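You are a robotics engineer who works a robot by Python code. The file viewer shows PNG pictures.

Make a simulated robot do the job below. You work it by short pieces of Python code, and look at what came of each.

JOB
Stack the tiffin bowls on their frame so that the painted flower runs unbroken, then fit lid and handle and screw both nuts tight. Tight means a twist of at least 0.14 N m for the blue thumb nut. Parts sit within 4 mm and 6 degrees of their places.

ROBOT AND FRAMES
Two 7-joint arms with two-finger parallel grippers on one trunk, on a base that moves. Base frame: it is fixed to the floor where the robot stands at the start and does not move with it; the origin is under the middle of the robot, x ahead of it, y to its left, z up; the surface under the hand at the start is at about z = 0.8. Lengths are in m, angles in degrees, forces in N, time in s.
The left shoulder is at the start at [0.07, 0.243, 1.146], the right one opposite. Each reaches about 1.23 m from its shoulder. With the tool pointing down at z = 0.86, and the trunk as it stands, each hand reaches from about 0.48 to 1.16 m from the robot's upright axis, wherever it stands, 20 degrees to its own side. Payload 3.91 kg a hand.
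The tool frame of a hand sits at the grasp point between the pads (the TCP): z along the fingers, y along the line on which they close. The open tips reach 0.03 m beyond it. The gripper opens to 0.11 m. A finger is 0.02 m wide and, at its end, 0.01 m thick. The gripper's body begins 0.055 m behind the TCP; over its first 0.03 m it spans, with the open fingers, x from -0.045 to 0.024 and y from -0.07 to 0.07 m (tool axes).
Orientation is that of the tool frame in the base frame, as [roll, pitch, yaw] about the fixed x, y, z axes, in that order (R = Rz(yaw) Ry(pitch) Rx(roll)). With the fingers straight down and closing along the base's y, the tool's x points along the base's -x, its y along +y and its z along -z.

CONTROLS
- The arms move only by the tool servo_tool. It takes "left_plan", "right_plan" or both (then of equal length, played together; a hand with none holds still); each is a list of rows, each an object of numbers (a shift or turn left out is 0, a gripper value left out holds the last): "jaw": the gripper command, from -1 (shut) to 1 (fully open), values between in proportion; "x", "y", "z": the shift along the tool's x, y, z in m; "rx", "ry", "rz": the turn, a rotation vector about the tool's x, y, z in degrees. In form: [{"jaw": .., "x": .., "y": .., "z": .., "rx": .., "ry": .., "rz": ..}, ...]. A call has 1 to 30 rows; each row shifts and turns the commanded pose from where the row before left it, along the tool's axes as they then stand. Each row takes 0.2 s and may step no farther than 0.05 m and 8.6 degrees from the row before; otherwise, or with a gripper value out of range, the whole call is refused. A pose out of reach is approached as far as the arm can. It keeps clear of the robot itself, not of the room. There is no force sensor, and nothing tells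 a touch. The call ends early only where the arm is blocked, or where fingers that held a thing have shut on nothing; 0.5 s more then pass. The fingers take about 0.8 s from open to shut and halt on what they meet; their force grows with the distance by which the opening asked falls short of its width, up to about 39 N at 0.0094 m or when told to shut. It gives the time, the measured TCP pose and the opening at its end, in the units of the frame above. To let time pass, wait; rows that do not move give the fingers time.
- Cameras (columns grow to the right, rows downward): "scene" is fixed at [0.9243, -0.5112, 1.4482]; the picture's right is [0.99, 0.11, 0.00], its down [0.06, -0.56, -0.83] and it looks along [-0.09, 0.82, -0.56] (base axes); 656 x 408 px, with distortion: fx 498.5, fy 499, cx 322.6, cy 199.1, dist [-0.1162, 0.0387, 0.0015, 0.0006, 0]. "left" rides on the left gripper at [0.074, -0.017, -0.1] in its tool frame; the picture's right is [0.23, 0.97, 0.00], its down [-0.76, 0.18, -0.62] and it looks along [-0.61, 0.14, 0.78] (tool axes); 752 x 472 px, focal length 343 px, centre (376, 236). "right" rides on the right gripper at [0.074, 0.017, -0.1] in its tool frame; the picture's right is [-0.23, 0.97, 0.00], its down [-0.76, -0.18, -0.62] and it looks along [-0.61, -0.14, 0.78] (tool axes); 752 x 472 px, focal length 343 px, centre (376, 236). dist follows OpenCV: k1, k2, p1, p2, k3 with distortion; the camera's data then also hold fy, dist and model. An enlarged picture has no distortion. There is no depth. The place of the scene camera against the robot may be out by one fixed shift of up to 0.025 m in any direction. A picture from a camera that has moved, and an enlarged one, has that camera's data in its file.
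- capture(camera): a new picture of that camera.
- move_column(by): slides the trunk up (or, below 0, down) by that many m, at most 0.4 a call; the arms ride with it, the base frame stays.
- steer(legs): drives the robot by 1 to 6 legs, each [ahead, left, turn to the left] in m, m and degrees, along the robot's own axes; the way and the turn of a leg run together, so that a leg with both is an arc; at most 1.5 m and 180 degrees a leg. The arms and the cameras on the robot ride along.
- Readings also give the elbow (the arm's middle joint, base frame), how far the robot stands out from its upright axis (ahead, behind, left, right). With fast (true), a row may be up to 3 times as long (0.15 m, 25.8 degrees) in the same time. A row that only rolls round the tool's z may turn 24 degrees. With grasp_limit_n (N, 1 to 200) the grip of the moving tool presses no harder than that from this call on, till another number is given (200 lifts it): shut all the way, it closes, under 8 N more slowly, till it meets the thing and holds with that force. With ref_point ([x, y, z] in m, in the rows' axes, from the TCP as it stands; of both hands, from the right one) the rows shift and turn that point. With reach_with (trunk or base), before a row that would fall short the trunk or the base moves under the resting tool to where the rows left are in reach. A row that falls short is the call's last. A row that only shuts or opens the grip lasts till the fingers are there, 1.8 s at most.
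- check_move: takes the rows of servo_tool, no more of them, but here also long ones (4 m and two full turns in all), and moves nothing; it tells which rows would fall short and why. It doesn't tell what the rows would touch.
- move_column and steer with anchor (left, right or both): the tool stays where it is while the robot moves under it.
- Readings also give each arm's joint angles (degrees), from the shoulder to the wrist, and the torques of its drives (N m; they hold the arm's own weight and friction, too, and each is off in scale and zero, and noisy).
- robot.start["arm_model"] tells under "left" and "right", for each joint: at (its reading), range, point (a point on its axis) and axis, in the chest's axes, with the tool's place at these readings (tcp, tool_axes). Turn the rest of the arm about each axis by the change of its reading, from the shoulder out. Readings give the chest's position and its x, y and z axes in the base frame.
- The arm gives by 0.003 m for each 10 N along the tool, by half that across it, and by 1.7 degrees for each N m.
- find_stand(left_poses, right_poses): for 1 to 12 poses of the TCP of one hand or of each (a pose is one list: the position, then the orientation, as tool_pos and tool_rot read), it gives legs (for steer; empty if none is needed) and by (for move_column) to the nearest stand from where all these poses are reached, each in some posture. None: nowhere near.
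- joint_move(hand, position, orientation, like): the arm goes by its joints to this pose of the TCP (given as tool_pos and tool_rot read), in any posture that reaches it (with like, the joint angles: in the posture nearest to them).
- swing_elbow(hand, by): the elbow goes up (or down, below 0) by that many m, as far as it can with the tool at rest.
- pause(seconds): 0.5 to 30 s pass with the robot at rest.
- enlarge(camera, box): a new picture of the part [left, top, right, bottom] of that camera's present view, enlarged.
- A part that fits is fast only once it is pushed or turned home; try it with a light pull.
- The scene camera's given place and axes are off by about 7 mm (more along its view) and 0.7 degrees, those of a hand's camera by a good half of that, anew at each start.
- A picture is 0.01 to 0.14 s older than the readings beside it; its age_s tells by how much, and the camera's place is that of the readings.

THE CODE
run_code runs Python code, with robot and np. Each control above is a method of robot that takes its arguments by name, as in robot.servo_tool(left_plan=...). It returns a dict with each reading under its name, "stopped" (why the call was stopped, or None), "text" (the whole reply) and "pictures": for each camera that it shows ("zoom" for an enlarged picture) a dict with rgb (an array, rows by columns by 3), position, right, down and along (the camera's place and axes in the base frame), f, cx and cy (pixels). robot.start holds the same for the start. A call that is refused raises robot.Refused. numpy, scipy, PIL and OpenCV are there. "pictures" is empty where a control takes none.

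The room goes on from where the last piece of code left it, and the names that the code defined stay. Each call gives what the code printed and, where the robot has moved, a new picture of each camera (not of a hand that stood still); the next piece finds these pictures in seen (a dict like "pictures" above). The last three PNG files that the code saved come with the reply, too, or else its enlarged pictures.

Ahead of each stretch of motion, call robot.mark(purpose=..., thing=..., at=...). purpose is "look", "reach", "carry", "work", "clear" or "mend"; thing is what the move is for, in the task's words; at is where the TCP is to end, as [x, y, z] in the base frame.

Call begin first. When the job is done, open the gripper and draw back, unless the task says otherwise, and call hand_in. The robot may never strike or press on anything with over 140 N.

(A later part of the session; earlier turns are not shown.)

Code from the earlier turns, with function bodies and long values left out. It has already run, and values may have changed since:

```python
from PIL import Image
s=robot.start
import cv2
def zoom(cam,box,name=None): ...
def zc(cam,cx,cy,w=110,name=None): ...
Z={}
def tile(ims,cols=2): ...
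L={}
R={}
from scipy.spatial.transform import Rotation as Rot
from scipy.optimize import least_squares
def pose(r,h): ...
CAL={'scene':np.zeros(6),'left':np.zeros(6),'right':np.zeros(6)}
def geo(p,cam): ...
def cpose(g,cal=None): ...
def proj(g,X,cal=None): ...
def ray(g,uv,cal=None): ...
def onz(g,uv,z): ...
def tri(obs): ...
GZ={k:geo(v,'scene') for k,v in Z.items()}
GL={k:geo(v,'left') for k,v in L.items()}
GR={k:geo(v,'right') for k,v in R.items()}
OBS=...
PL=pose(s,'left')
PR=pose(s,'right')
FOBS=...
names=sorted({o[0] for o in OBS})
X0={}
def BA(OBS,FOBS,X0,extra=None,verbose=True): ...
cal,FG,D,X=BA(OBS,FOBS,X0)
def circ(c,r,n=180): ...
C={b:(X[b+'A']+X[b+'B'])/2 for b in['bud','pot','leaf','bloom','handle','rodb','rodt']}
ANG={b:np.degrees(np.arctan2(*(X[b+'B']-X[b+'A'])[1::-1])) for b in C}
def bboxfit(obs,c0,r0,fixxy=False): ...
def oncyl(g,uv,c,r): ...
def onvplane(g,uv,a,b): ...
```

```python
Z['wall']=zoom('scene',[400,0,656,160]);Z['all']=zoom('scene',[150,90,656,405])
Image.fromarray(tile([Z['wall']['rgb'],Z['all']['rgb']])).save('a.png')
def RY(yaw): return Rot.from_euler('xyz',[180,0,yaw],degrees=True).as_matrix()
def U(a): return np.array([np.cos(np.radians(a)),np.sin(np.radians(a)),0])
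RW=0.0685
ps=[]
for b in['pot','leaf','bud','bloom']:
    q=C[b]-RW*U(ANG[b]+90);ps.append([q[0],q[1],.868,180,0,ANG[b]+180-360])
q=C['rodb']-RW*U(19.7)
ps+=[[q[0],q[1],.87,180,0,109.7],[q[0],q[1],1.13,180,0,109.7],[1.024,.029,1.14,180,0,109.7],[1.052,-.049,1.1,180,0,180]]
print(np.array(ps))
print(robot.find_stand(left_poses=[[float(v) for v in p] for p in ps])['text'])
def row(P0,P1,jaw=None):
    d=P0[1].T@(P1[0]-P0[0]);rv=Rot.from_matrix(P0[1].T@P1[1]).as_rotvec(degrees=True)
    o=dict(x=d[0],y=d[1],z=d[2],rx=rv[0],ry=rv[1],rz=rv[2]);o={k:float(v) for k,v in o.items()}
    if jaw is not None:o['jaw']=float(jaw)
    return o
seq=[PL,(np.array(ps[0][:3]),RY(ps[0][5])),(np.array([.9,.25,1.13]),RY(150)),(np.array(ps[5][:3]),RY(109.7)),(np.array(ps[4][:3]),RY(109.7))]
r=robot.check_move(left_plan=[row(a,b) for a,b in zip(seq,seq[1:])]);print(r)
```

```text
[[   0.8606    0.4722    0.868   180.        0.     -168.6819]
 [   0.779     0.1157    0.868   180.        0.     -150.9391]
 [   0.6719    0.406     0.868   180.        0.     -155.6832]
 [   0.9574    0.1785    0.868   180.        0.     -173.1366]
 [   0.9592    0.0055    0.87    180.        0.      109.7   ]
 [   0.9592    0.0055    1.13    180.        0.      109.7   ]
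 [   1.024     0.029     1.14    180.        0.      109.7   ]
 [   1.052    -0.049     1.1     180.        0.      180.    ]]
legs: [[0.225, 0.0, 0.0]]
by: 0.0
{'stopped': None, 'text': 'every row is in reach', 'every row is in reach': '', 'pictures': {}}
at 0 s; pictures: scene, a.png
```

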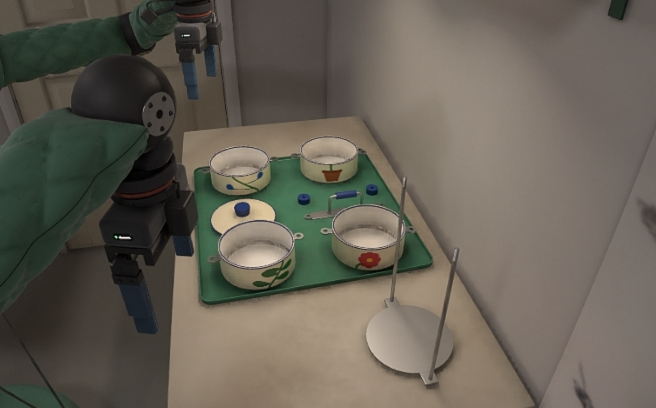

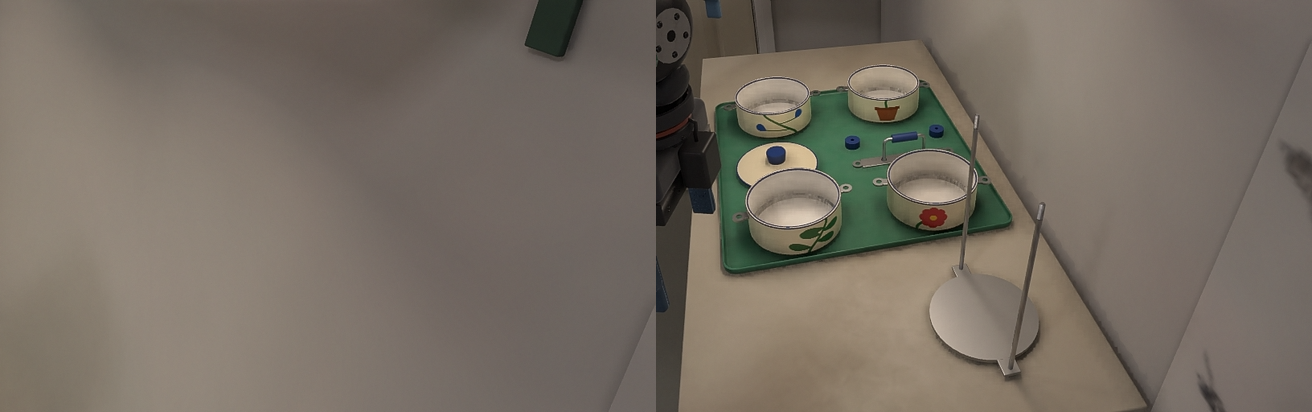

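```python
GZ['all']=geo(Z['all'],'scene');GZ['wall']=geo(Z['wall'],'scene')
nW=U(19.7)
for uv in[(46,59),(267,40),(490,406),(22,410),(389,245)]:
    q=onz(GZ['all'],uv,.8);print(uv,q,q@nW)
print('rod n',C['rodb']@nW)
g=geo(s['pictures']['right'],'right')
for uv,z in[((281,53),.8),((445,298),.8),((285,229),0),((367,190),0),((372,300),0)]:
    q=onz(g,uv,z);print(uv,q,q@nW)
for dW in(1.10,1.13):
    p,d=ray(GZ['wall'],(545,52));print('bracket',p+d*(dW-p@nW)/(d@nW))
    p,d=ray(GZ['wall'],(300,0));print('top',p+d*(dW-p@nW)/(d@nW))
AM=s['arm_model']
def fk(h,q):
    m=AM[h];Rm=np.eye(3);t=np.zeros(3);pts=[]
    for i in range(7):
        p=np.array(m['point'][i]);a=np.array(m['axis'][i]);a=a/np.linalg.norm(a)
        pts.append(Rm@p+t)
        Ri=Rot.from_rotvec(a*np.radians(q[i]-m['at'][i])).as_matrix()
        t=t+Rm@(p-Ri@p);Rm=Rm@Ri
    return Rm@np.array(m['tcp'])+t,Rm@np.array(m['tool_axes']).T,np.array(pts)
def ik(h,p,Rm,q0,chest,head=0):
    Rc=Rot.from_euler('z',head,degrees=True).as_matrix();pc=Rc.T@(p-chest);Rr=Rc.T@Rm
    lo,hi=np.array(AM[h]['range']).T
    def res(q):
        a,b,_=fk(h,q);return np.concatenate([(a-pc)*1000,Rot.from_matrix(b.T@Rr).as_rotvec(degrees=True)*5,(q-q0)*.01])
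    o=least_squares(res,np.clip(q0,lo+.1,hi-.1),bounds=(lo,hi));return o.x,np.linalg.norm(o.fun[:6]),Rc@fk(h,o.x)[2][3]+chest
for chest,head in[((.16,0,1.145),0),((.16,0,1.30),0),((.16,-.05,1.30),0)]:
    print(chest,head);q=np.array(s['left_joint angles'])
    for p in ps:
        q,e,el=ik('left',np.array(p[:3]),RY(p[5]),q,np.array(chest),head);print(np.round(q),round(e,1),np.round(el,2))
    q,e,el=ik('right',PR[0],PR[1],np.array(s['right_joint angles']),np.array(chest),head);print('R',np.round(q),round(e,1),np.round(el,2))
# finger profile
for uv in[(475,119),(422,106),(330,100),(215,215),(178,280),(50,290),(0,335)]:
    p,d=ray(GL['f1'],uv);p=PL[1].T@(p-PL[0]);d=PL[1].T@d;print(uv,p+d*(0.0095-p[0])/d[0])
```

```text
(46, 59) [0.4091 0.7238 0.8   ] 0.6291778507727867
(267, 40) [0.9155 0.8735 0.8   ] 1.156407870647186
(490, 406) [ 1.2014 -0.0802  0.8   ] 1.104009430337484
(22, 410) [ 0.6741 -0.1361  0.8   ] 0.5887500327392156
(389, 245) [1.1209 0.1736 0.8   ] 1.1138064200834037
rod n 0.9734384001952976
(281, 53) [ 0.703  -0.2294  0.8   ] 0.5845244634285706
(445, 298) [ 1.1008 -0.1093  0.8   ] 0.9994939846653049
(285, 229) [ 1.4453 -0.7158  0.    ] 1.1194235461178674
(367, 190) [ 1.3348 -0.322   0.    ] 1.1481204186079779
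(372, 300) [ 1.9779 -0.456   0.    ] 1.7084288749521872
bracket [ 1.1729 -0.0127  1.3264]
top [1.1184 0.1396 1.3145]
bracket [1.191  0.026  1.3176]
top [1.1322 0.1899 1.3049]
(0.16, 0, 1.145) 0
[ 54.  67. -56. 106.  78. -95.  46.] 0.0 [0.43 0.73 1.02]
[  56.   40.  -61.  121.   71. -107.  101.] 0.0 [0.59 0.56 0.92]
[ 50.  80. -60. 132.  80. -88.  75.] 0.0 [0.33 0.77 1.08]
[ 67.  39. -69.  97.  74. -99.  60.] 0.0 [0.63 0.55 0.99]
[ 73.  25. -76.  91.  75. -97.  -7.] 0.0 [0.71 0.44 1.01]
[  88.   23.  -69.   89.   88. -111.   -5.] 0.0 [0.73 0.42 1.14]
[  90.   21.  -69.   79.   86. -110.  -13.] 0.0 [0.74 0.4  1.16]
[  87.   13.  -69.   70.   80. -109.   56.] 0.0 [0.76 0.32 1.14]
R [ 85.  46. -70. 127. -82. 106. -98.] 0.0 [ 0.62 -0.61  1.13]
(0.16, 0, 1.3) 0
[ 46.  64. -61. 100.  71. -83.  44.] 0.0 [0.43 0.71 1.13]
[ 45.  39. -64. 115.  57. -98.  95.] 0.0 [0.55 0.56 1.  ]
[ 37.  75. -63. 126.  66. -78.  74.] 0.0 [0.34 0.76 1.18]
[ 57.  37. -70.  92.  65. -90.  57.] 0.0 [0.61 0.54 1.07]
[ 65.  24. -80.  86.  68. -88. -10.] 0.0 [0.69 0.42 1.09]
[  78.   24.  -72.   92.   80. -103.   -5.] 0.0 [0.72 0.43 1.21]
[  80.   23.  -72.   82.   79. -102.  -13.] 0.0 [0.73 0.42 1.23]
[  76.   13.  -69.   73.   72. -103.   55.] 0.0 [0.74 0.33 1.19]
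R [  74.   47.  -76.  129.  -97.   98. -101.] 0.0 [ 0.6  -0.62  1.2 ]
(0.16, -0.05, 1.3) 0
[ 46.  66. -60.  98.  72. -81.  40.] 0.0 [0.41 0.67 1.15]
[ 44.  44. -63. 116.  59. -96.  92.] 0.0 [0.52 0.54 1.02]
[ 37.  80. -64. 124.  68. -74.  69.] 0.0 [0.31 0.72 1.21]
[ 58.  41. -70.  92.  66. -89.  54.] 0.0 [0.59 0.52 1.09]
[ 65.  28. -80.  88.  68. -87. -12.] 0.0 [0.67 0.41 1.1 ]
[  78.   29.  -73.   94.   81. -102.   -8.] 0.0 [0.7  0.42 1.22]
[  80.   27.  -73.   84.   80. -102.  -16.] 0.0 [0.71 0.41 1.23]
[  76.   18.  -70.   76.   74. -102.   54.] 0.0 [0.73 0.33 1.2 ]
R [ 74.  41. -77. 127. -97.  99. -96.] 0.0 [ 0.64 -0.62  1.2 ]
(475, 119) [ 0.0095 -0.0555  0.0283]
(422, 106) [ 0.0095 -0.059   0.0285]
(330, 100) [ 0.0095 -0.0643  0.0268]
(215, 215) [ 0.0095 -0.0651  0.0101]
(178, 280) [ 0.0095 -0.0641  0.0026]
(50, 290) [ 0.0095 -0.0695 -0.0007]
(0, 335) [ 0.0095 -0.0698 -0.0056]
at 0 s; pictures: none, as the robot has not moved
```

```python
robot.mark(purpose='reach',thing='bowl with the painted pot',at=[0.861,0.472,0.868])
r=robot.move_column(by=0.15,anchor='both');print(r['text'])
r=robot.steer(legs=[[0.13,0,0]],anchor='right');print(r['text'])
last=r
```

```text
t: 2.9
left_tool_pos: [0.6114, 0.3857, 1.1056]
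left_tool_rot: [-179.8, -0.1, 180.0]
left_width: 0.11
left_joint angles: [57.4, 69.6, -51.5, 124.7, 84.9, -102.1, 50.9]
left_joint torques: [31.76, 18.67, 13.98, -0.72, -0.01, 0.24, 0.19]
left_elbow: [0.2643, 0.7407, 1.1986]
right_tool_pos: [0.7268, -0.1382, 1.0791]
right_tool_rot: [-179.9, -0.1, -180.0]
right_width: 0.1098
right_joint angles: [77.0, 42.3, -76.0, 110.6, -97.6, 98.0, -113.4]
right_joint torques: [48.79, -2.92, 19.75, 1.79, 0.14, 0.62, -0.66]
right_elbow: [0.4852, -0.5832, 1.2066]
trunk travel left (down, up): [-0.741, 0.199]
robot x, y, heading: [-0.001, -0.0029, 0.1]
stands out: [0.784, 0.27, 0.835, 0.664]
chest position: [0.0115, 0.0022, 1.2949]
chest axes: [[1.0, 0.0, -0.0086], [0.0, 1.0, -0.0016], [0.0086, 0.0016, 1.0]]
t: 6.5
left_tool_pos: [0.7426, 0.3853, 1.1051]
left_tool_rot: [-179.8, -0.2, 180.0]
left_width: 0.11
left_joint angles: [57.4, 69.5, -51.5, 124.6, 84.9, -102.1, 50.8]
left_joint torques: [31.78, 18.95, 13.88, -0.7, -0.07, 0.2, 0.19]
left_elbow: [0.3961, 0.7403, 1.1992]
right_tool_pos: [0.7273, -0.138, 1.0795]
right_tool_rot: [-179.9, -0.1, -180.0]
right_width: 0.1098
right_joint angles: [74.7, 47.4, -75.3, 127.6, -96.5, 98.8, -101.6]
right_joint torques: [41.03, -1.29, 17.88, 1.28, 0.31, 0.49, -0.3]
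right_elbow: [0.5792, -0.6159, 1.2017]
trunk travel left (down, up): [-0.741, 0.199]
robot x, y, heading: [0.1309, 0.0009, -0.1]
stands out: [0.674, 0.27, 0.834, 0.701]
chest position: [0.14, 0.0015, 1.2944]
chest axes: [[1.0, 0.0001, -0.0082], [-0.0001, 1.0, -0.0015], [0.0082, 0.0015, 1.0]]
at 6 s; pictures: scene, left
```

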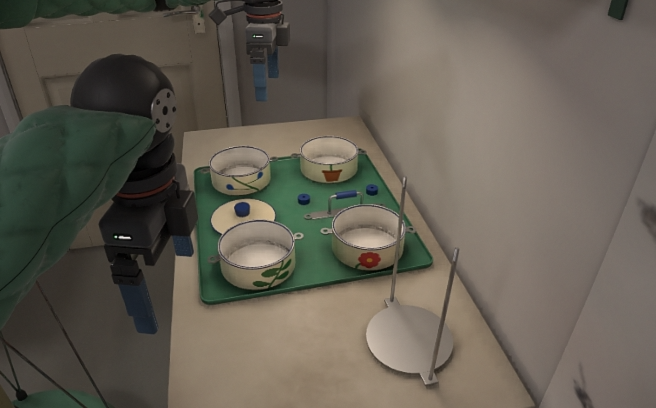

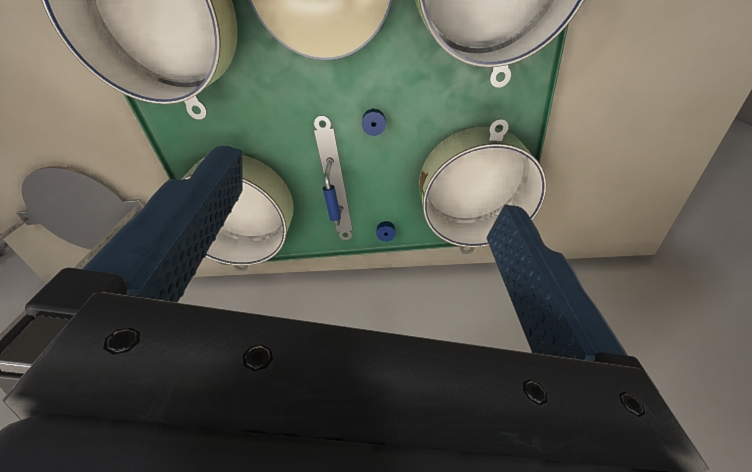

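```python
def fullgeo(cam): return geo(robot.capture(camera=cam)['pictures'][cam],cam)
SC=s['pictures']['scene']
def pix_full(g,Xw):
    uv=proj(g,Xw)
    if g['cam']=='scene':
        x=(uv[0]-g['cx'])/g['f'];y=(uv[1]-g['cy'])/g['f'];r2=x*x+y*y;k=1-.1162*r2+.0387*r2*r2
        uv=np.array([g['cx']+g['f']*x*k,g['cy']+g['f']*y*k])
    return uv
def zat(cam,Xw,w=None,g=None):
    g=g or fullgeo(cam);uv=pix_full(g,Xw);W,H=(656,408) if cam=='scene' else (752,472)
    w=w or W/6;h=w*H/W
    u=np.clip(uv[0],w/2,W-w/2);v=np.clip(uv[1],h/2,H-h/2)
    return geo(zoom(cam,[float(max(0,u-w/2)),float(max(0,v-h/2)),float(min(W,u+w/2)),float(min(H,v+h/2))]),cam)
def patch(g,Xw,curves=(),half=50,k=3,label='',gain=1.3):
    uv=proj(g,Xw);M=np.array([[k,0,half*k-k*uv[0]],[0,k,half*k-k*uv[1]]],float)
    im=cv2.warpAffine(g['rgb'],M,(2*half*k,2*half*k),flags=cv2.INTER_CUBIC)
    im=np.clip(im.astype(float)*gain,0,255).astype(np.uint8)
    for c in curves:
        for q in (proj(g,c)-uv)*k+half*k:
            cv2.circle(im,(int(round(q[0])),int(round(q[1]))),1,(255,0,0),-1)
    cv2.drawMarker(im,(half*k,half*k),(255,255,0),cv2.MARKER_CROSS,8,1)
    cv2.putText(im,label,(4,14),0,.5,(255,255,0),1);return im
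def save(im,n='a.png'): Image.fromarray(im).save(n)
gl=fullgeo('left');V2={};ims=[]
for n in['budB','leafB','potA','handleA','handleB','nut1','nut2','rodbA','rodbB']:
    V2[n]=zat('left',X[n],g=gl)
    rr=[.003,.0137] if 'nut' in n else ([.003] if 'rod' in n else [.0048,.0095])
    ims.append(patch(V2[n],X[n],[circ(X[n],q,24) for q in rr],half=80,k=2,label=n,gain=1.1))
P=pose(last,'left');P2=P
gs=zat('scene',P[0]+P[1]@np.array([0,.055,.028]));V2['lf']=gs
ims.append(patch(gs,P[0]+P[1]@np.array([0,.0555,.0282]),[P[0]+np.array([[.0095,.0555,.0282],[-.0095,.0555,.0282]])@P[1].T],half=80,k=2,label='lf'))
save(tile(ims,4))
g=zat('scene',P[0]+P[1]@np.array([0.03,0,-.05]),w=180);save(g['rgb'],'b.png');V2['cam']=g
```

```text
at 6 s; pictures: a.png, b.png
```

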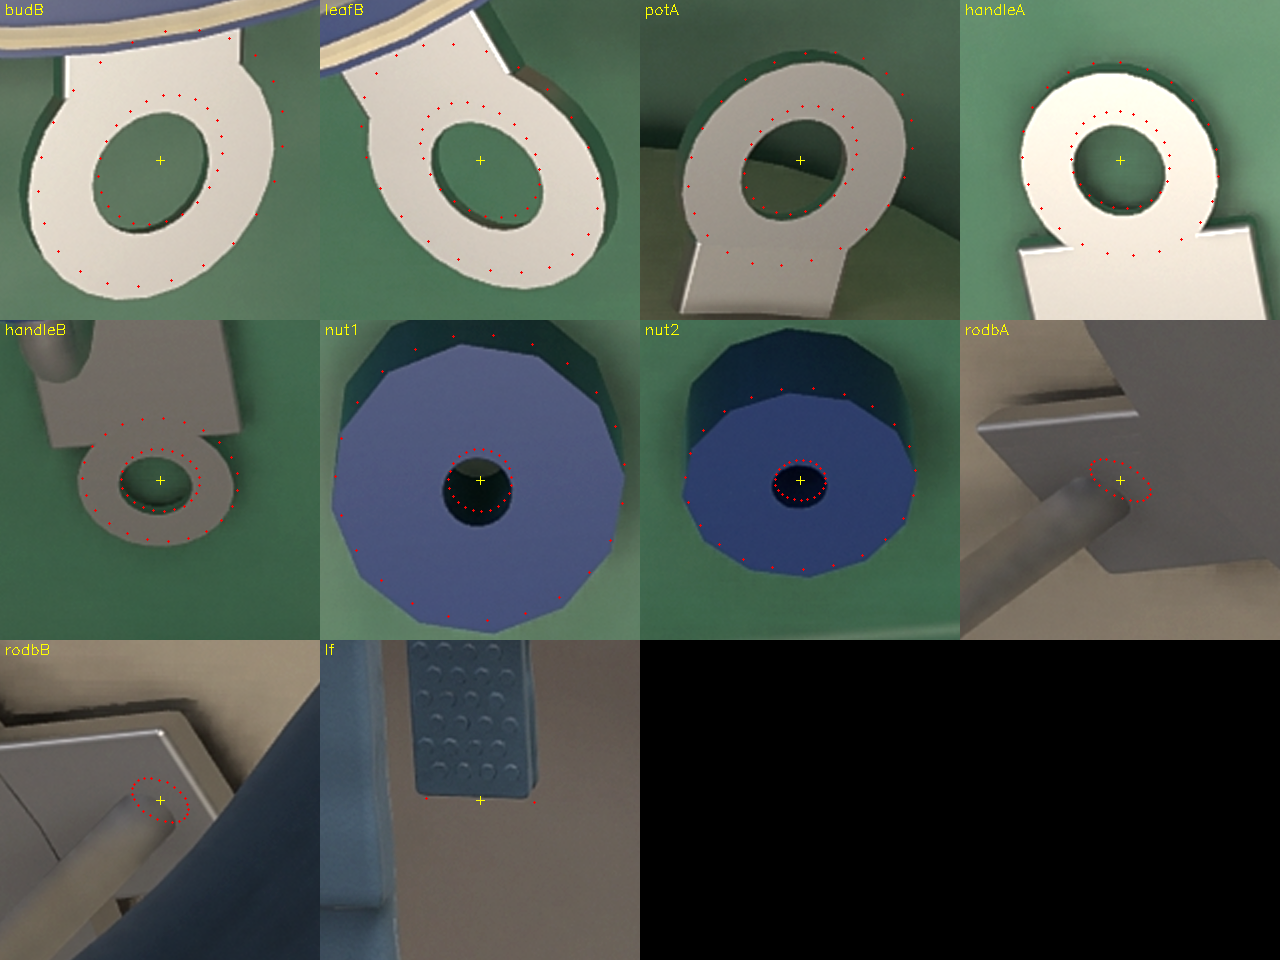

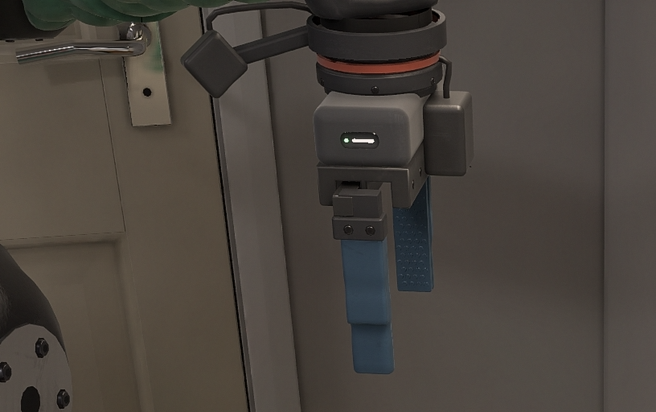

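```python
def addobs(n,g,off,k=2): OBS.append((n,g,tuple(proj(g,X[n])+np.array(off)/k)))
for n,off in dict(budB=(-9,13),leafB=(7,16),potA=(-6,10),handleA=(-1,10),handleB=(-4,5),nut1=(-3,11),nut2=(-1,6),rodbA=(-17,16),rodbB=(-13,16)).items(): addobs(n,V2[n],off)
c=proj(V2['lf'],P2[0]+P2[1]@np.array([0,.0555,.0282]))
FOBS+=[(P2,.11,1,1,V2['lf'],c+np.array([-64,-6])/2),(P2,.11,-1,1,V2['lf'],c+np.array([47,-2])/2)]
cal,FG,D,X=BA(OBS,FOBS,X,verbose=False);CAL.update(cal)
def upd():
    global C,ANG
    C={b:(X[b+'A']+X[b+'B'])/2 for b in['bud','pot','leaf','bloom','handle','rodb','rodt']}
    ANG={b:float(np.degrees(np.arctan2(*(X[b+'B']-X[b+'A'])[1::-1]))) for b in C}
upd();print(CAL,D,C,ANG)
from scipy.spatial.transform import Slerp
JAW={'left':1.,'right':1.}
def jw(w): return -1+2*w/.11
def plan(P0,wps,j0,vmax=.045,wmax=8.0,acc=.012,vend=None):
    # wps: (pos,R,jaw or None,blend radius); rounded corners, eased speed
    pts=[np.array(P0[0])]+[np.array(w[0],float) for w in wps];Rs=[P0[1]]+[w[1] for w in wps]
    js=[j0]
    for w in wps: js.append(js[-1] if w[2] is None else w[2])
    sl=Slerp(range(len(pts)),Rot.from_matrix(Rs));n=len(pts)-1
    Q=[np.append(p,i) for i,p in enumerate(pts)];dense=[];cur=Q[0]
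    for i in range(1,n+1):
        b=wps[i-1][3] if i<n else 0
        if b>0:
            l0=np.linalg.norm(pts[i]-pts[i-1]);l1=np.linalg.norm(pts[i+1]-pts[i])
            a=Q[i]+(Q[i-1]-Q[i])*min(b/l0,.5 if i>1 else .9);c=Q[i]+(Q[i+1]-Q[i])*min(b/l1,.5 if i<n-1 else .9)
            dense+=list(np.linspace(cur,a,80,endpoint=False))
            dense+=[(1-t)**2*a+2*t*(1-t)*Q[i]+t*t*c for t in np.linspace(0,1,60,endpoint=False)];cur=c
        else:
            dense+=list(np.linspace(cur,Q[i],80,endpoint=False));cur=Q[i]
    dense=np.array(dense+[Q[-1]]);dense[:,3]=np.clip(dense[:,3],0,n);rr=sl(dense[:,3])
    ds=np.maximum(np.linalg.norm(np.diff(dense[:,:3],axis=0),axis=1),np.degrees((rr[:-1].inv()*rr[1:]).magnitude())*vmax/wmax)
    S=np.concatenate([[0],np.cumsum(ds+1e-12)]);N=1;dec=vend or acc
    while True:
        k=np.arange(N);v=np.minimum(vmax,np.minimum(acc*(k+1),dec*(N-k)))
        if v.sum()>=S[-1]:break
        N+=1
    ss=np.cumsum(v)*S[-1]/v.sum();rows=[];Pp=P0
    for t in ss:
        q=np.array([np.interp(t,S,dense[:,i]) for i in range(4)]);Pn=(q[:3],sl(min(q[3],n)).as_matrix())
        rows.append(row(Pp,Pn,np.interp(q[3],range(n+1),js)));Pp=Pn
    return rows,js[-1]
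CMD={'left':pose(last,'left'),'right':pose(last,'right')}
def report(r,h='left'):
    P=pose(r,h)
    print('t',r['t'],'stop',r['stopped'],'pos',P[0],r[h+'_tool_rot'],'w',r[h+'_width'],'err mm',np.round((P[0]-CMD[h][0])*1000,1),'deg',np.round(Rot.from_matrix(P[1]@CMD[h][1].T).as_rotvec(degrees=True),2))
    print('  q',r[h+'_joint angles'],'tau',r[h+'_joint torques'],'elbow',r[h+'_elbow'])
def go(wps,h='left',kw={},**k):
    global last
    rows,j=plan(CMD[h],wps,JAW[h],**k)
    for i in range(0,len(rows),30):
        last=robot.servo_tool(**{h+'_plan':rows[i:i+30]},**kw)
        if last['stopped']: break
    CMD[h]=(np.array(wps[-1][0],float),wps[-1][1]);JAW[h]=j;print(len(rows),'rows');report(last,h)
    if last['stopped']: print(last['text']);CMD[h]=pose(last,h)
    return last
def grip(j,h='left',**kw):
    global last
    last=robot.servo_tool(**{h+'_plan':[{'jaw':float(j)}]},**kw);JAW[h]=j;report(last,h);return last
def dz(z): return np.array([0,0,z])
def gpose(b,z=.870):
    q=C[b]-RW*U(ANG[b]+90);q[2]=z;return q,RY(ANG[b]+180)
for zl in(.012,.0175,.022):
    print(zl,[proj(gl,P2[0]+P2[1]@np.array([sx*D/2,RW,zl])) for sx in(1,-1)])
q,Rg=gpose('pot')
robot.mark(purpose='reach',thing='bowl with the painted pot',at=q.tolist())
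go([(q+dz(.10),Rg,jw(.032),.05),(q+dz(.035),Rg,None,0)])
```

```text
{'scene': array([ 0.0155,  0.0075, -0.0047, -0.004 ,  0.0062,  0.0093]), 'left': array([-0.0002, -0.0049, -0.0008,  0.0022,  0.0022, -0.0008]), 'right': array([ 0.0036,  0.0003,  0.0017, -0.0048, -0.0057, -0.0042])} 0.1665722931706352 {'bud': array([0.644 , 0.4696, 0.8507]), 'pot': array([0.8487, 0.5409, 0.8506]), 'leaf': array([0.7464, 0.176 , 0.8507]), 'bloom': array([0.9511, 0.2472, 0.8507]), 'handle': array([0.9005, 0.368 , 0.8064]), 'rodb': array([1.0261, 0.0276, 0.806 ]), 'rodt': array([1.026 , 0.0277, 1.0605])} {'bud': 24.262061333965512, 'pot': 11.113289900217092, 'leaf': 29.02112316548393, 'bloom': 6.882650645867095, 'handle': 19.41454532451112, 'rodb': 109.74048971568536, 'rodt': 109.7482529207723}
0.012 [array([682.0644,  27.1723]), array([457.8644, 356.5362])]
0.0175 [array([668.7637,  24.3989]), array([456.0787, 348.087 ])]
0.022 [array([658.7083,  22.3022]), array([454.6738, 341.4392])]
9 rows
t 9.3 stop None pos [0.8602 0.475  0.9093] [-179.9, 0.0, -168.8] w 0.0313 err mm [-1.7  1.3  4.3] deg [-0.1  -0.02  0.09]
  q [48.6, 64.0, -57.3, 101.7, 72.0, -87.6, 44.2] tau [35.89, 24.5, 15.32, 2.23, -0.07, 0.26, 0.22] elbow [0.4107, 0.715, 1.1359]
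at 9 s; pictures: scene, left
```

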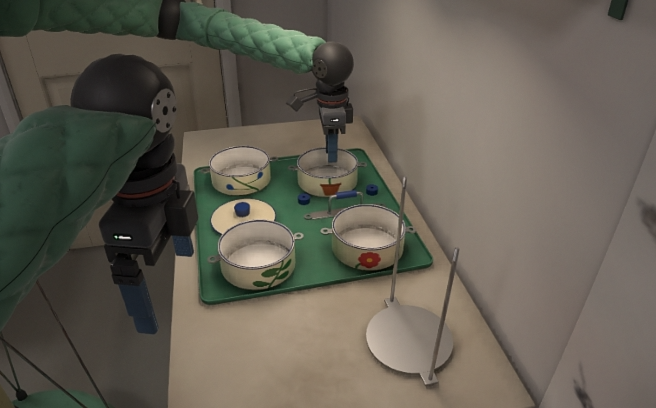

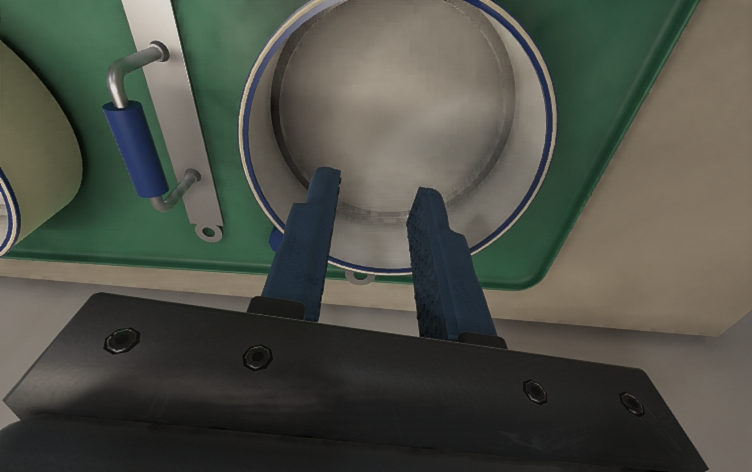

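```python
gl=fullgeo('left')
g0=geo(s['pictures']['left'],'left')
MOUNT={}
def setmount(h,g,P): MOUNT[h]=(P[1].T@(g['p']-P[0]),P[1].T@g['R'])
setmount('left',g0,PL);print(MOUNT)
setmount('left',V2['nut1'],P2);print(MOUNT)
def toolfrom(g):
    m=MOUNT[g['cam']];Rm=g['R']@m[1].T;return g['p']-Rm@m[0],Rm
Pn=toolfrom(gl);print(Pn[0],Rot.from_matrix(Pn[1]).as_euler('xyz',degrees=True))
gs=zat('scene',np.array([.86,.475,.85]));gw=zat('scene',np.array([.83,.35,.85]),w=280)
print(onz(gl,(238,130),.861),onz(gl,(557,110),.861),onz(gl,(385,276),.861))
im=gw['rgb'].copy()
for n in X: cv2.drawMarker(im,tuple(int(round(v)) for v in proj(gw,X[n])),(255,255,0),cv2.MARKER_CROSS,6,1)
save(tile([gs['rgb'],im]))
```

```text
{'left': (array([ 0.0727, -0.0171, -0.0993]), array([[ 0.2268, -0.7604, -0.6086],
       [ 0.974 ,  0.1763,  0.1426],
       [-0.0012, -0.6251,  0.7805]]))}
{'left': (array([ 0.0732, -0.0166, -0.1007]), array([[ 0.2269, -0.7608, -0.6081],
       [ 0.9739,  0.1761,  0.143 ],
       [-0.0017, -0.6247,  0.7809]]))}
[0.8599 0.4737 0.907 ] [-179.744    -0.0352 -168.658 ]
[0.8635 0.4105 0.861 ] [0.7996 0.5297 0.861 ] [0.9171 0.5065 0.861 ]
at 9 s; pictures: a.png
```

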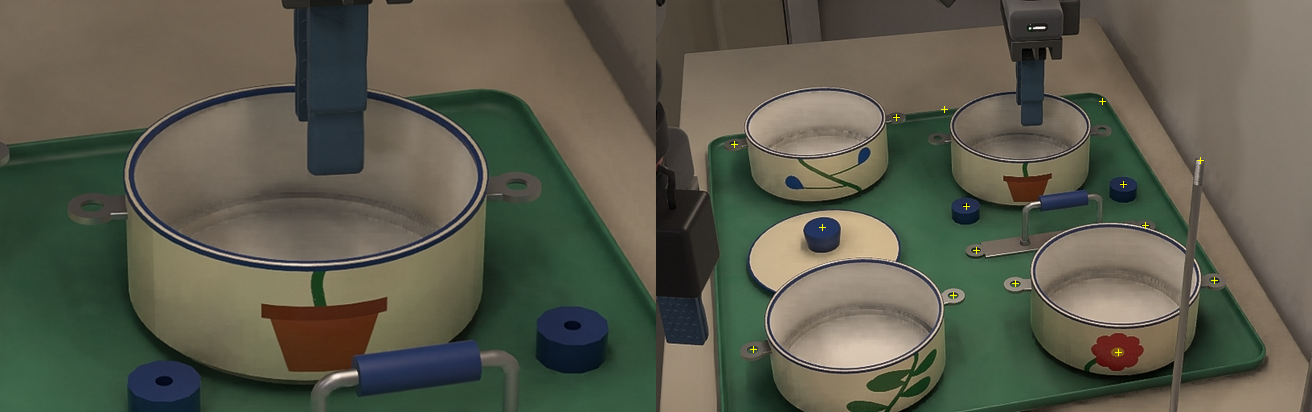

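```python
last=robot.pause(seconds=0.5);report(last)
gl=fullgeo('left');P=pose(last,'left');print(P[1].T@(gl['p']-P[0]),P[1].T@gl['R'])
zl=X['budA'][2]
a=onz(gs,(92,206),zl);b=onz(gs,(517,183),zl);print(a,b,np.linalg.norm(a-b),(a+b)/2,np.degrees(np.arctan2(*(b-a)[1::-1])))
ims=[]
for n in['handleB']:
    V2[n+'3']=zat('left',X[n],g=gl);ims.append(patch(V2[n+'3'],X[n],[circ(X[n],q,24) for q in (.0046,.0095)],half=100,k=2,label=n,gain=1.3))
g3=zat('left',b,g=gl);cc=(a+b)/2+dz(.0103);ims.append(patch(g3,b,[circ(b,q,24) for q in (.0046,.0095)]+[circ(cc,.0708)],half=100,k=2,label='potB',gain=1.3))
gs2=zat('scene',P[0]-dz(.03));w=last['left_width']
ims.append(patch(gs2,P[0]-dz(.028),[P[0]+np.array([[sx*.0095,sy*(w/2+.0005),.0282] for sx in(1,-1) for sy in (1,-1)])@P[1].T],half=100,k=2))
im=gl['rgb'].copy()
for q in proj(gl,circ(cc,.0708,90)): cv2.circle(im,(int(round(q[0])),int(round(q[1]))),1,(255,0,0),-1)
save(tile(ims,3));save(im,'b.png')
```

```text
t 9.8 stop None pos [0.8603 0.4751 0.9091] [-179.9, -0.1, -168.7] w 0.0313 err mm [-1.6  1.4  4.1] deg [-0.12  0.08  0.19]
  q [48.6, 64.0, -57.3, 101.7, 72.0, -87.6, 44.2] tau [35.65, 24.36, 15.75, 3.03, -0.2, 0.22, 0.2] elbow [0.4107, 0.715, 1.1359]
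[ 0.0738 -0.0176 -0.0984] [[ 0.2279 -0.7602 -0.6084]
 [ 0.9737  0.1787  0.1414]
 [ 0.0012 -0.6247  0.7809]]
[0.7689 0.4656 0.8507] [0.9326 0.4983 0.8507] 0.16689621874658989 [0.8507 0.482  0.8507] 11.295701298203193
at 10 s; pictures: scene, a.png, b.png
```

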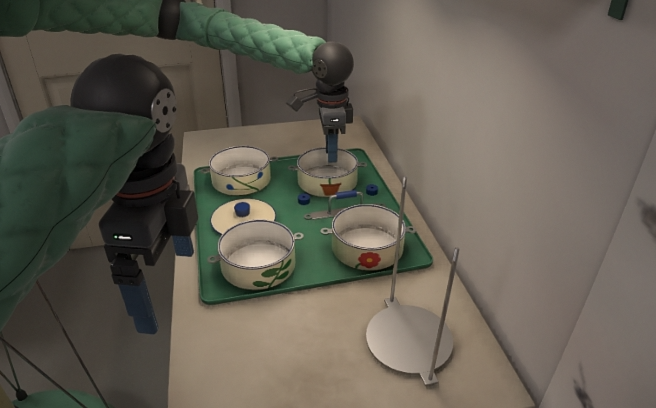

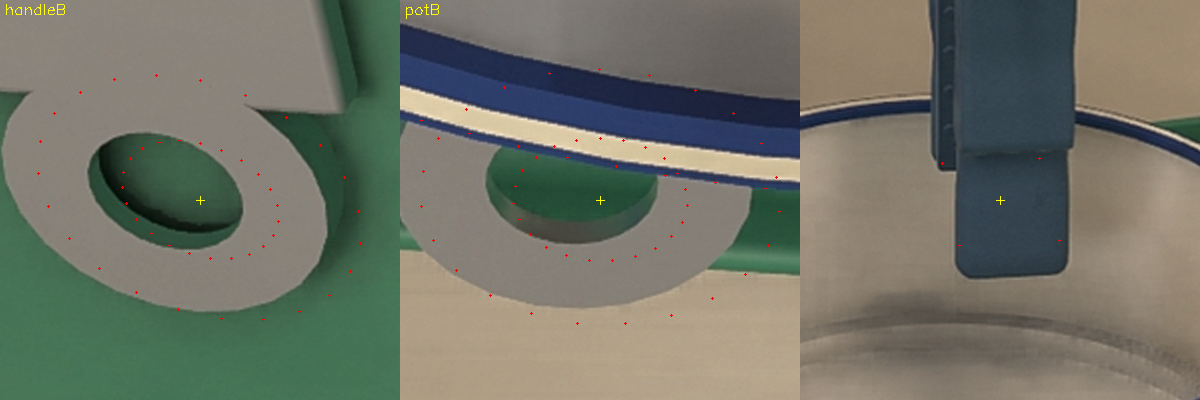

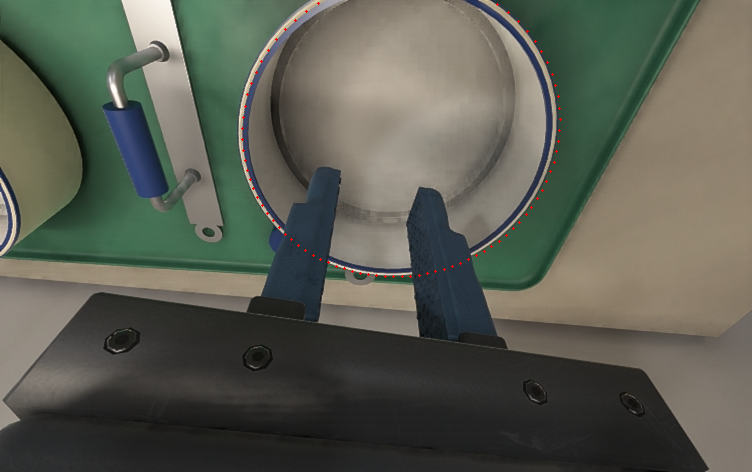

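```python
print(last['chest position'],last['chest axes'],last['robot x, y, heading'])
LOG=[]
C['pot']=(a+b)/2;ANG['pot']=11.3;POT=(a.copy(),b.copy());gsPot=gs
CMD['left']=(np.array([.8603,.4750,.9075]),CMD['left'][1])
q,Rg=gpose('pot',.868)
robot.mark(purpose='reach',thing='bowl with the painted pot',at=q.tolist())
go([(q+dz(.039),Rg,jw(.028),.014),(q,Rg,None,0)],acc=.008,vend=.004)
print(last['chest position'])
```

```text
[0.1416, 0.0027, 1.294] [[1.0, 0.0001, -0.0085], [-0.0001, 1.0, -0.0016], [0.0085, 0.0016, 1.0]] [0.1308, 0.0009, -0.1]
8 rows
t 11.7 stop None pos [0.8644 0.4131 0.8687] [179.6, 0.0, -168.9] w 0.0287 err mm [ 0.2 -1.7  0.7] deg [ 0.39  0.08 -0.2 ]
  q [47.2, 58.6, -58.7, 101.8, 67.7, -87.6, 48.9] tau [38.08, 22.84, 15.03, 3.73, -0.22, 0.32, 0.11] elbow [0.4371, 0.6878, 1.0989]
[0.1418, 0.0022, 1.294]
at 12 s; pictures: scene, left
```

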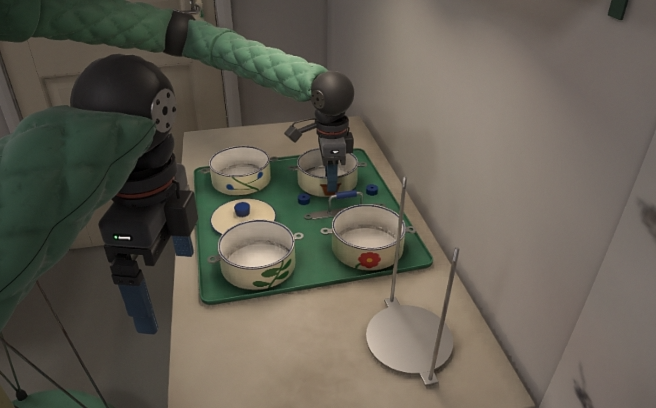

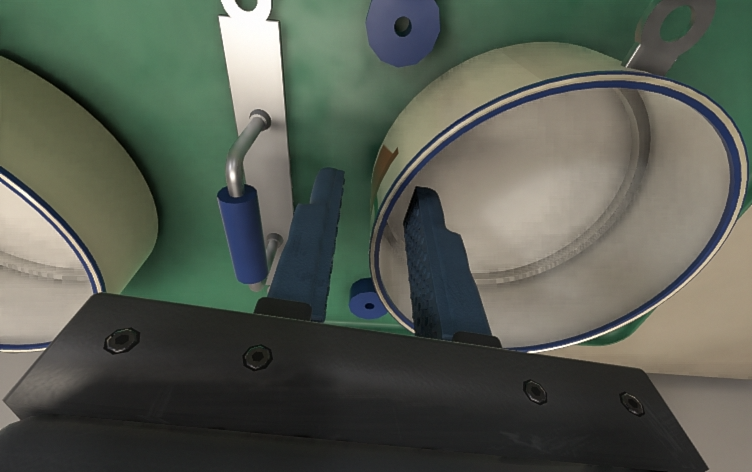

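```python
from scipy.ndimage import map_coordinates,gaussian_filter1d,maximum_filter1d
P3=P;gl3=gl;gs3=gs2;g3pot=g3
gl=fullgeo('left');P=pose(last,'left');print(P[1].T@(gl['p']-P[0]),P[1].T@gl['R']);print(gl['p'],fullgeo('left')['p'],seen['left']['position'])
def mosaic(cam,k=3):
    W,H=752,472;w=W/k;h=H/k
    return [geo(zoom(cam,[float(u),float(v),float(min(W,u+w)),float(min(H,v+h))]),cam) for u in np.linspace(0,W-w,k+1) for v in np.linspace(0,H-h,k+1)]
def ringpts(c,n,r,a):
    n=n/np.linalg.norm(n);e1=np.cross([0,1,0],n);e1/=np.linalg.norm(e1);e2=np.cross(n,e1)
    return c+r*(np.outer(np.cos(a),e1)+np.outer(np.sin(a),e2))
def rimsamples(gs,c,n,r,span=.005,N=180):
    # cream band between two blue bands, sampled radially in the rim's plane
    out=[];rs=r+np.arange(-span-.003,span+.003,.00005)
    for a in np.linspace(0,2*np.pi,N,endpoint=False):
        e=ringpts(c,n,1,np.array([a]))[0]-c;Xs=c+np.outer(rs,e)
        for g in gs:
            uv=proj(g,Xs);H,W=g['rgb'].shape[:2]
            if uv.min()<1 or uv[:,0].max()>W-2 or uv[:,1].max()>H-2: continue
            if 'fl' not in g: g['fl']=g['rgb'].astype(np.float32)
            col=np.stack([map_coordinates(g['fl'][...,i],[uv[:,1],uv[:,0]],order=1) for i in range(3)],1)
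            red=gaussian_filter1d(col[:,0],1.5);bl=(col[:,2]-col[:,0])/(col.sum(1)+30)
            best=None
            for i in range(60,len(rs)-60,2):
                l=red[i-60:i].min();rr=red[i:i+60].min()
                sc=(red[i]-max(l,rr))/red[i]
                if sc>.3 and bl[i]<.01 and red[i]>70 and bl[i-60:i+60].max()>.08 and (best is None or sc>best[0]): best=(sc,i,l,rr)
            if best:
                _,i,l,rr=best;i0=i;i1=i
                while red[i0]>(red[i]+l)/2:i0-=1
                while red[i1]>(red[i]+rr)/2:i1+=1
                out.append((g,(uv[i0]+uv[i1])/2,rs[i1]-rs[i0],a))
            break
    if out:
        m=np.median([o[2] for o in out]);out=[o for o in out if abs(o[2]-m)<.4*m]
    return out
def rimres(sm,c,n,r):
    n=n/np.linalg.norm(n);pd=[ray(g,uv) for g,uv,_,_ in sm];p=np.array([a for a,_ in pd]);d=np.array([b for _,b in pd])
    return rimres2(p,d,c,n,r)
def rimres2(p,d,c,n,r):
    n=n/np.linalg.norm(n);q=p+d*(((c-p)@n)/(d@n))[:,None];rad=np.linalg.norm(q-c,axis=1);e=(q-c)/rad[:,None]
    m=np.cross(d,np.cross(n,e));m/=np.linalg.norm(m,axis=1)[:,None]
    return (rad-r)*np.abs((m*e).sum(1))
RC=.0695
def rimfit(gs,c0,n0=(0,0,1),r=None,span=.005,fixn=False,fixz=False):
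    c=np.array(c0,float);n=np.array(n0,float);r=r or RC
    for sp in(span,.0012):
        sm=rimsamples(gs,c,n,r,sp);pd=[ray(g,uv) for g,uv,_,_ in sm];p=np.array([a for a,_ in pd]);d=np.array([b for _,b in pd])
        def res(x):
            return np.concatenate([rimres2(p,d,x[:3],np.array([x[3],x[4],1]),x[5])/.0001,(x[3:5]-np.array(n0[:2]))*(1e5 if fixn else 20),[(x[2]-c0[2])*1e7 if fixz else (x[5]-r)*1e7]])
        o=least_squares(res,[*c,n[0]/n[2],n[1]/n[2],r],loss='soft_l1',x_scale=.01)
        o=least_squares(res,o.x,loss='cauchy',x_scale=.01)
        c=o.x[:3];n=np.array([*o.x[3:5],1]);r=o.x[5]
    f=o.fun[:len(sm)];sm=[a for a,b in zip(sm,f) if abs(b)<3]
    print('rim',c,'tilt',np.degrees(n[:2]).round(2),'r',round(r,5),'n',len(sm),len(f),'med mm',round(np.median(abs(f))*.1,3))
    return c,n/np.linalg.norm(n),sm
M4=mosaic('left');P4=P;gl4=gl
c,n,sm4=rimfit(M4,C['pot']+dz(.0105))
for b in['bud','leaf','bloom']:
    rimfit([GZ[b]],C[b]+dz(.0105));print(C[b])
rimfit([gsPot],C['pot']+dz(.0105));print(C['pot'])
ims=[];V4={}
X['pot2A'],X['pot2B']=POT
for n_ in['nut1','nut2','pot2A']:
    V4[n_]=zat('left',X[n_],g=gl,w=250)
    rr=[.003,.0137] if 'nut' in n_ else [.0046,.0095]
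    ims.append(patch(V4[n_],X[n_],[circ(X[n_],q,24) for q in rr],half=100,k=2,label=n_,gain=1.5))
gs4=zat('scene',P[0]);w=last['left_width']
ims.append(patch(gs4,P[0]-dz(.018),[P[0]+np.array([[sx*.0095,sy*(w/2+.0005),.0282] for sx in(1,-1) for sy in (1,-1)])@P[1].T],half=100,k=2))
save(tile(ims,2))
```

```text
[ 0.0733 -0.0167 -0.0993] [[ 0.2305 -0.7621 -0.605 ]
 [ 0.9731  0.1809  0.1428]
 [ 0.0006 -0.6216  0.7833]]
[0.7958 0.3819 0.9679] [0.7958 0.3819 0.9679] [0.7958 0.3819 0.9679]
rim [0.8495 0.4817 0.8613] tilt [ 0.27 -0.  ] r 0.0695 n 138 138 med mm 0.021
rim [0.6436 0.4702 0.8618] tilt [0.14 0.06] r 0.0695 n 180 180 med mm 0.025
[0.644  0.4696 0.8507]
rim [0.7464 0.1757 0.8624] tilt [0.13 0.08] r 0.0695 n 174 174 med mm 0.02
[0.7464 0.176  0.8507]
rim [0.9512 0.2473 0.8617] tilt [0.13 0.05] r 0.0695 n 167 167 med mm 0.02
[0.9511 0.2472 0.8507]
rim [0.8506 0.4818 0.8618] tilt [0.12 0.09] r 0.0695 n 162 162 med mm 0.019
[0.8507 0.482  0.8507]
at 12 s; pictures: a.png
```

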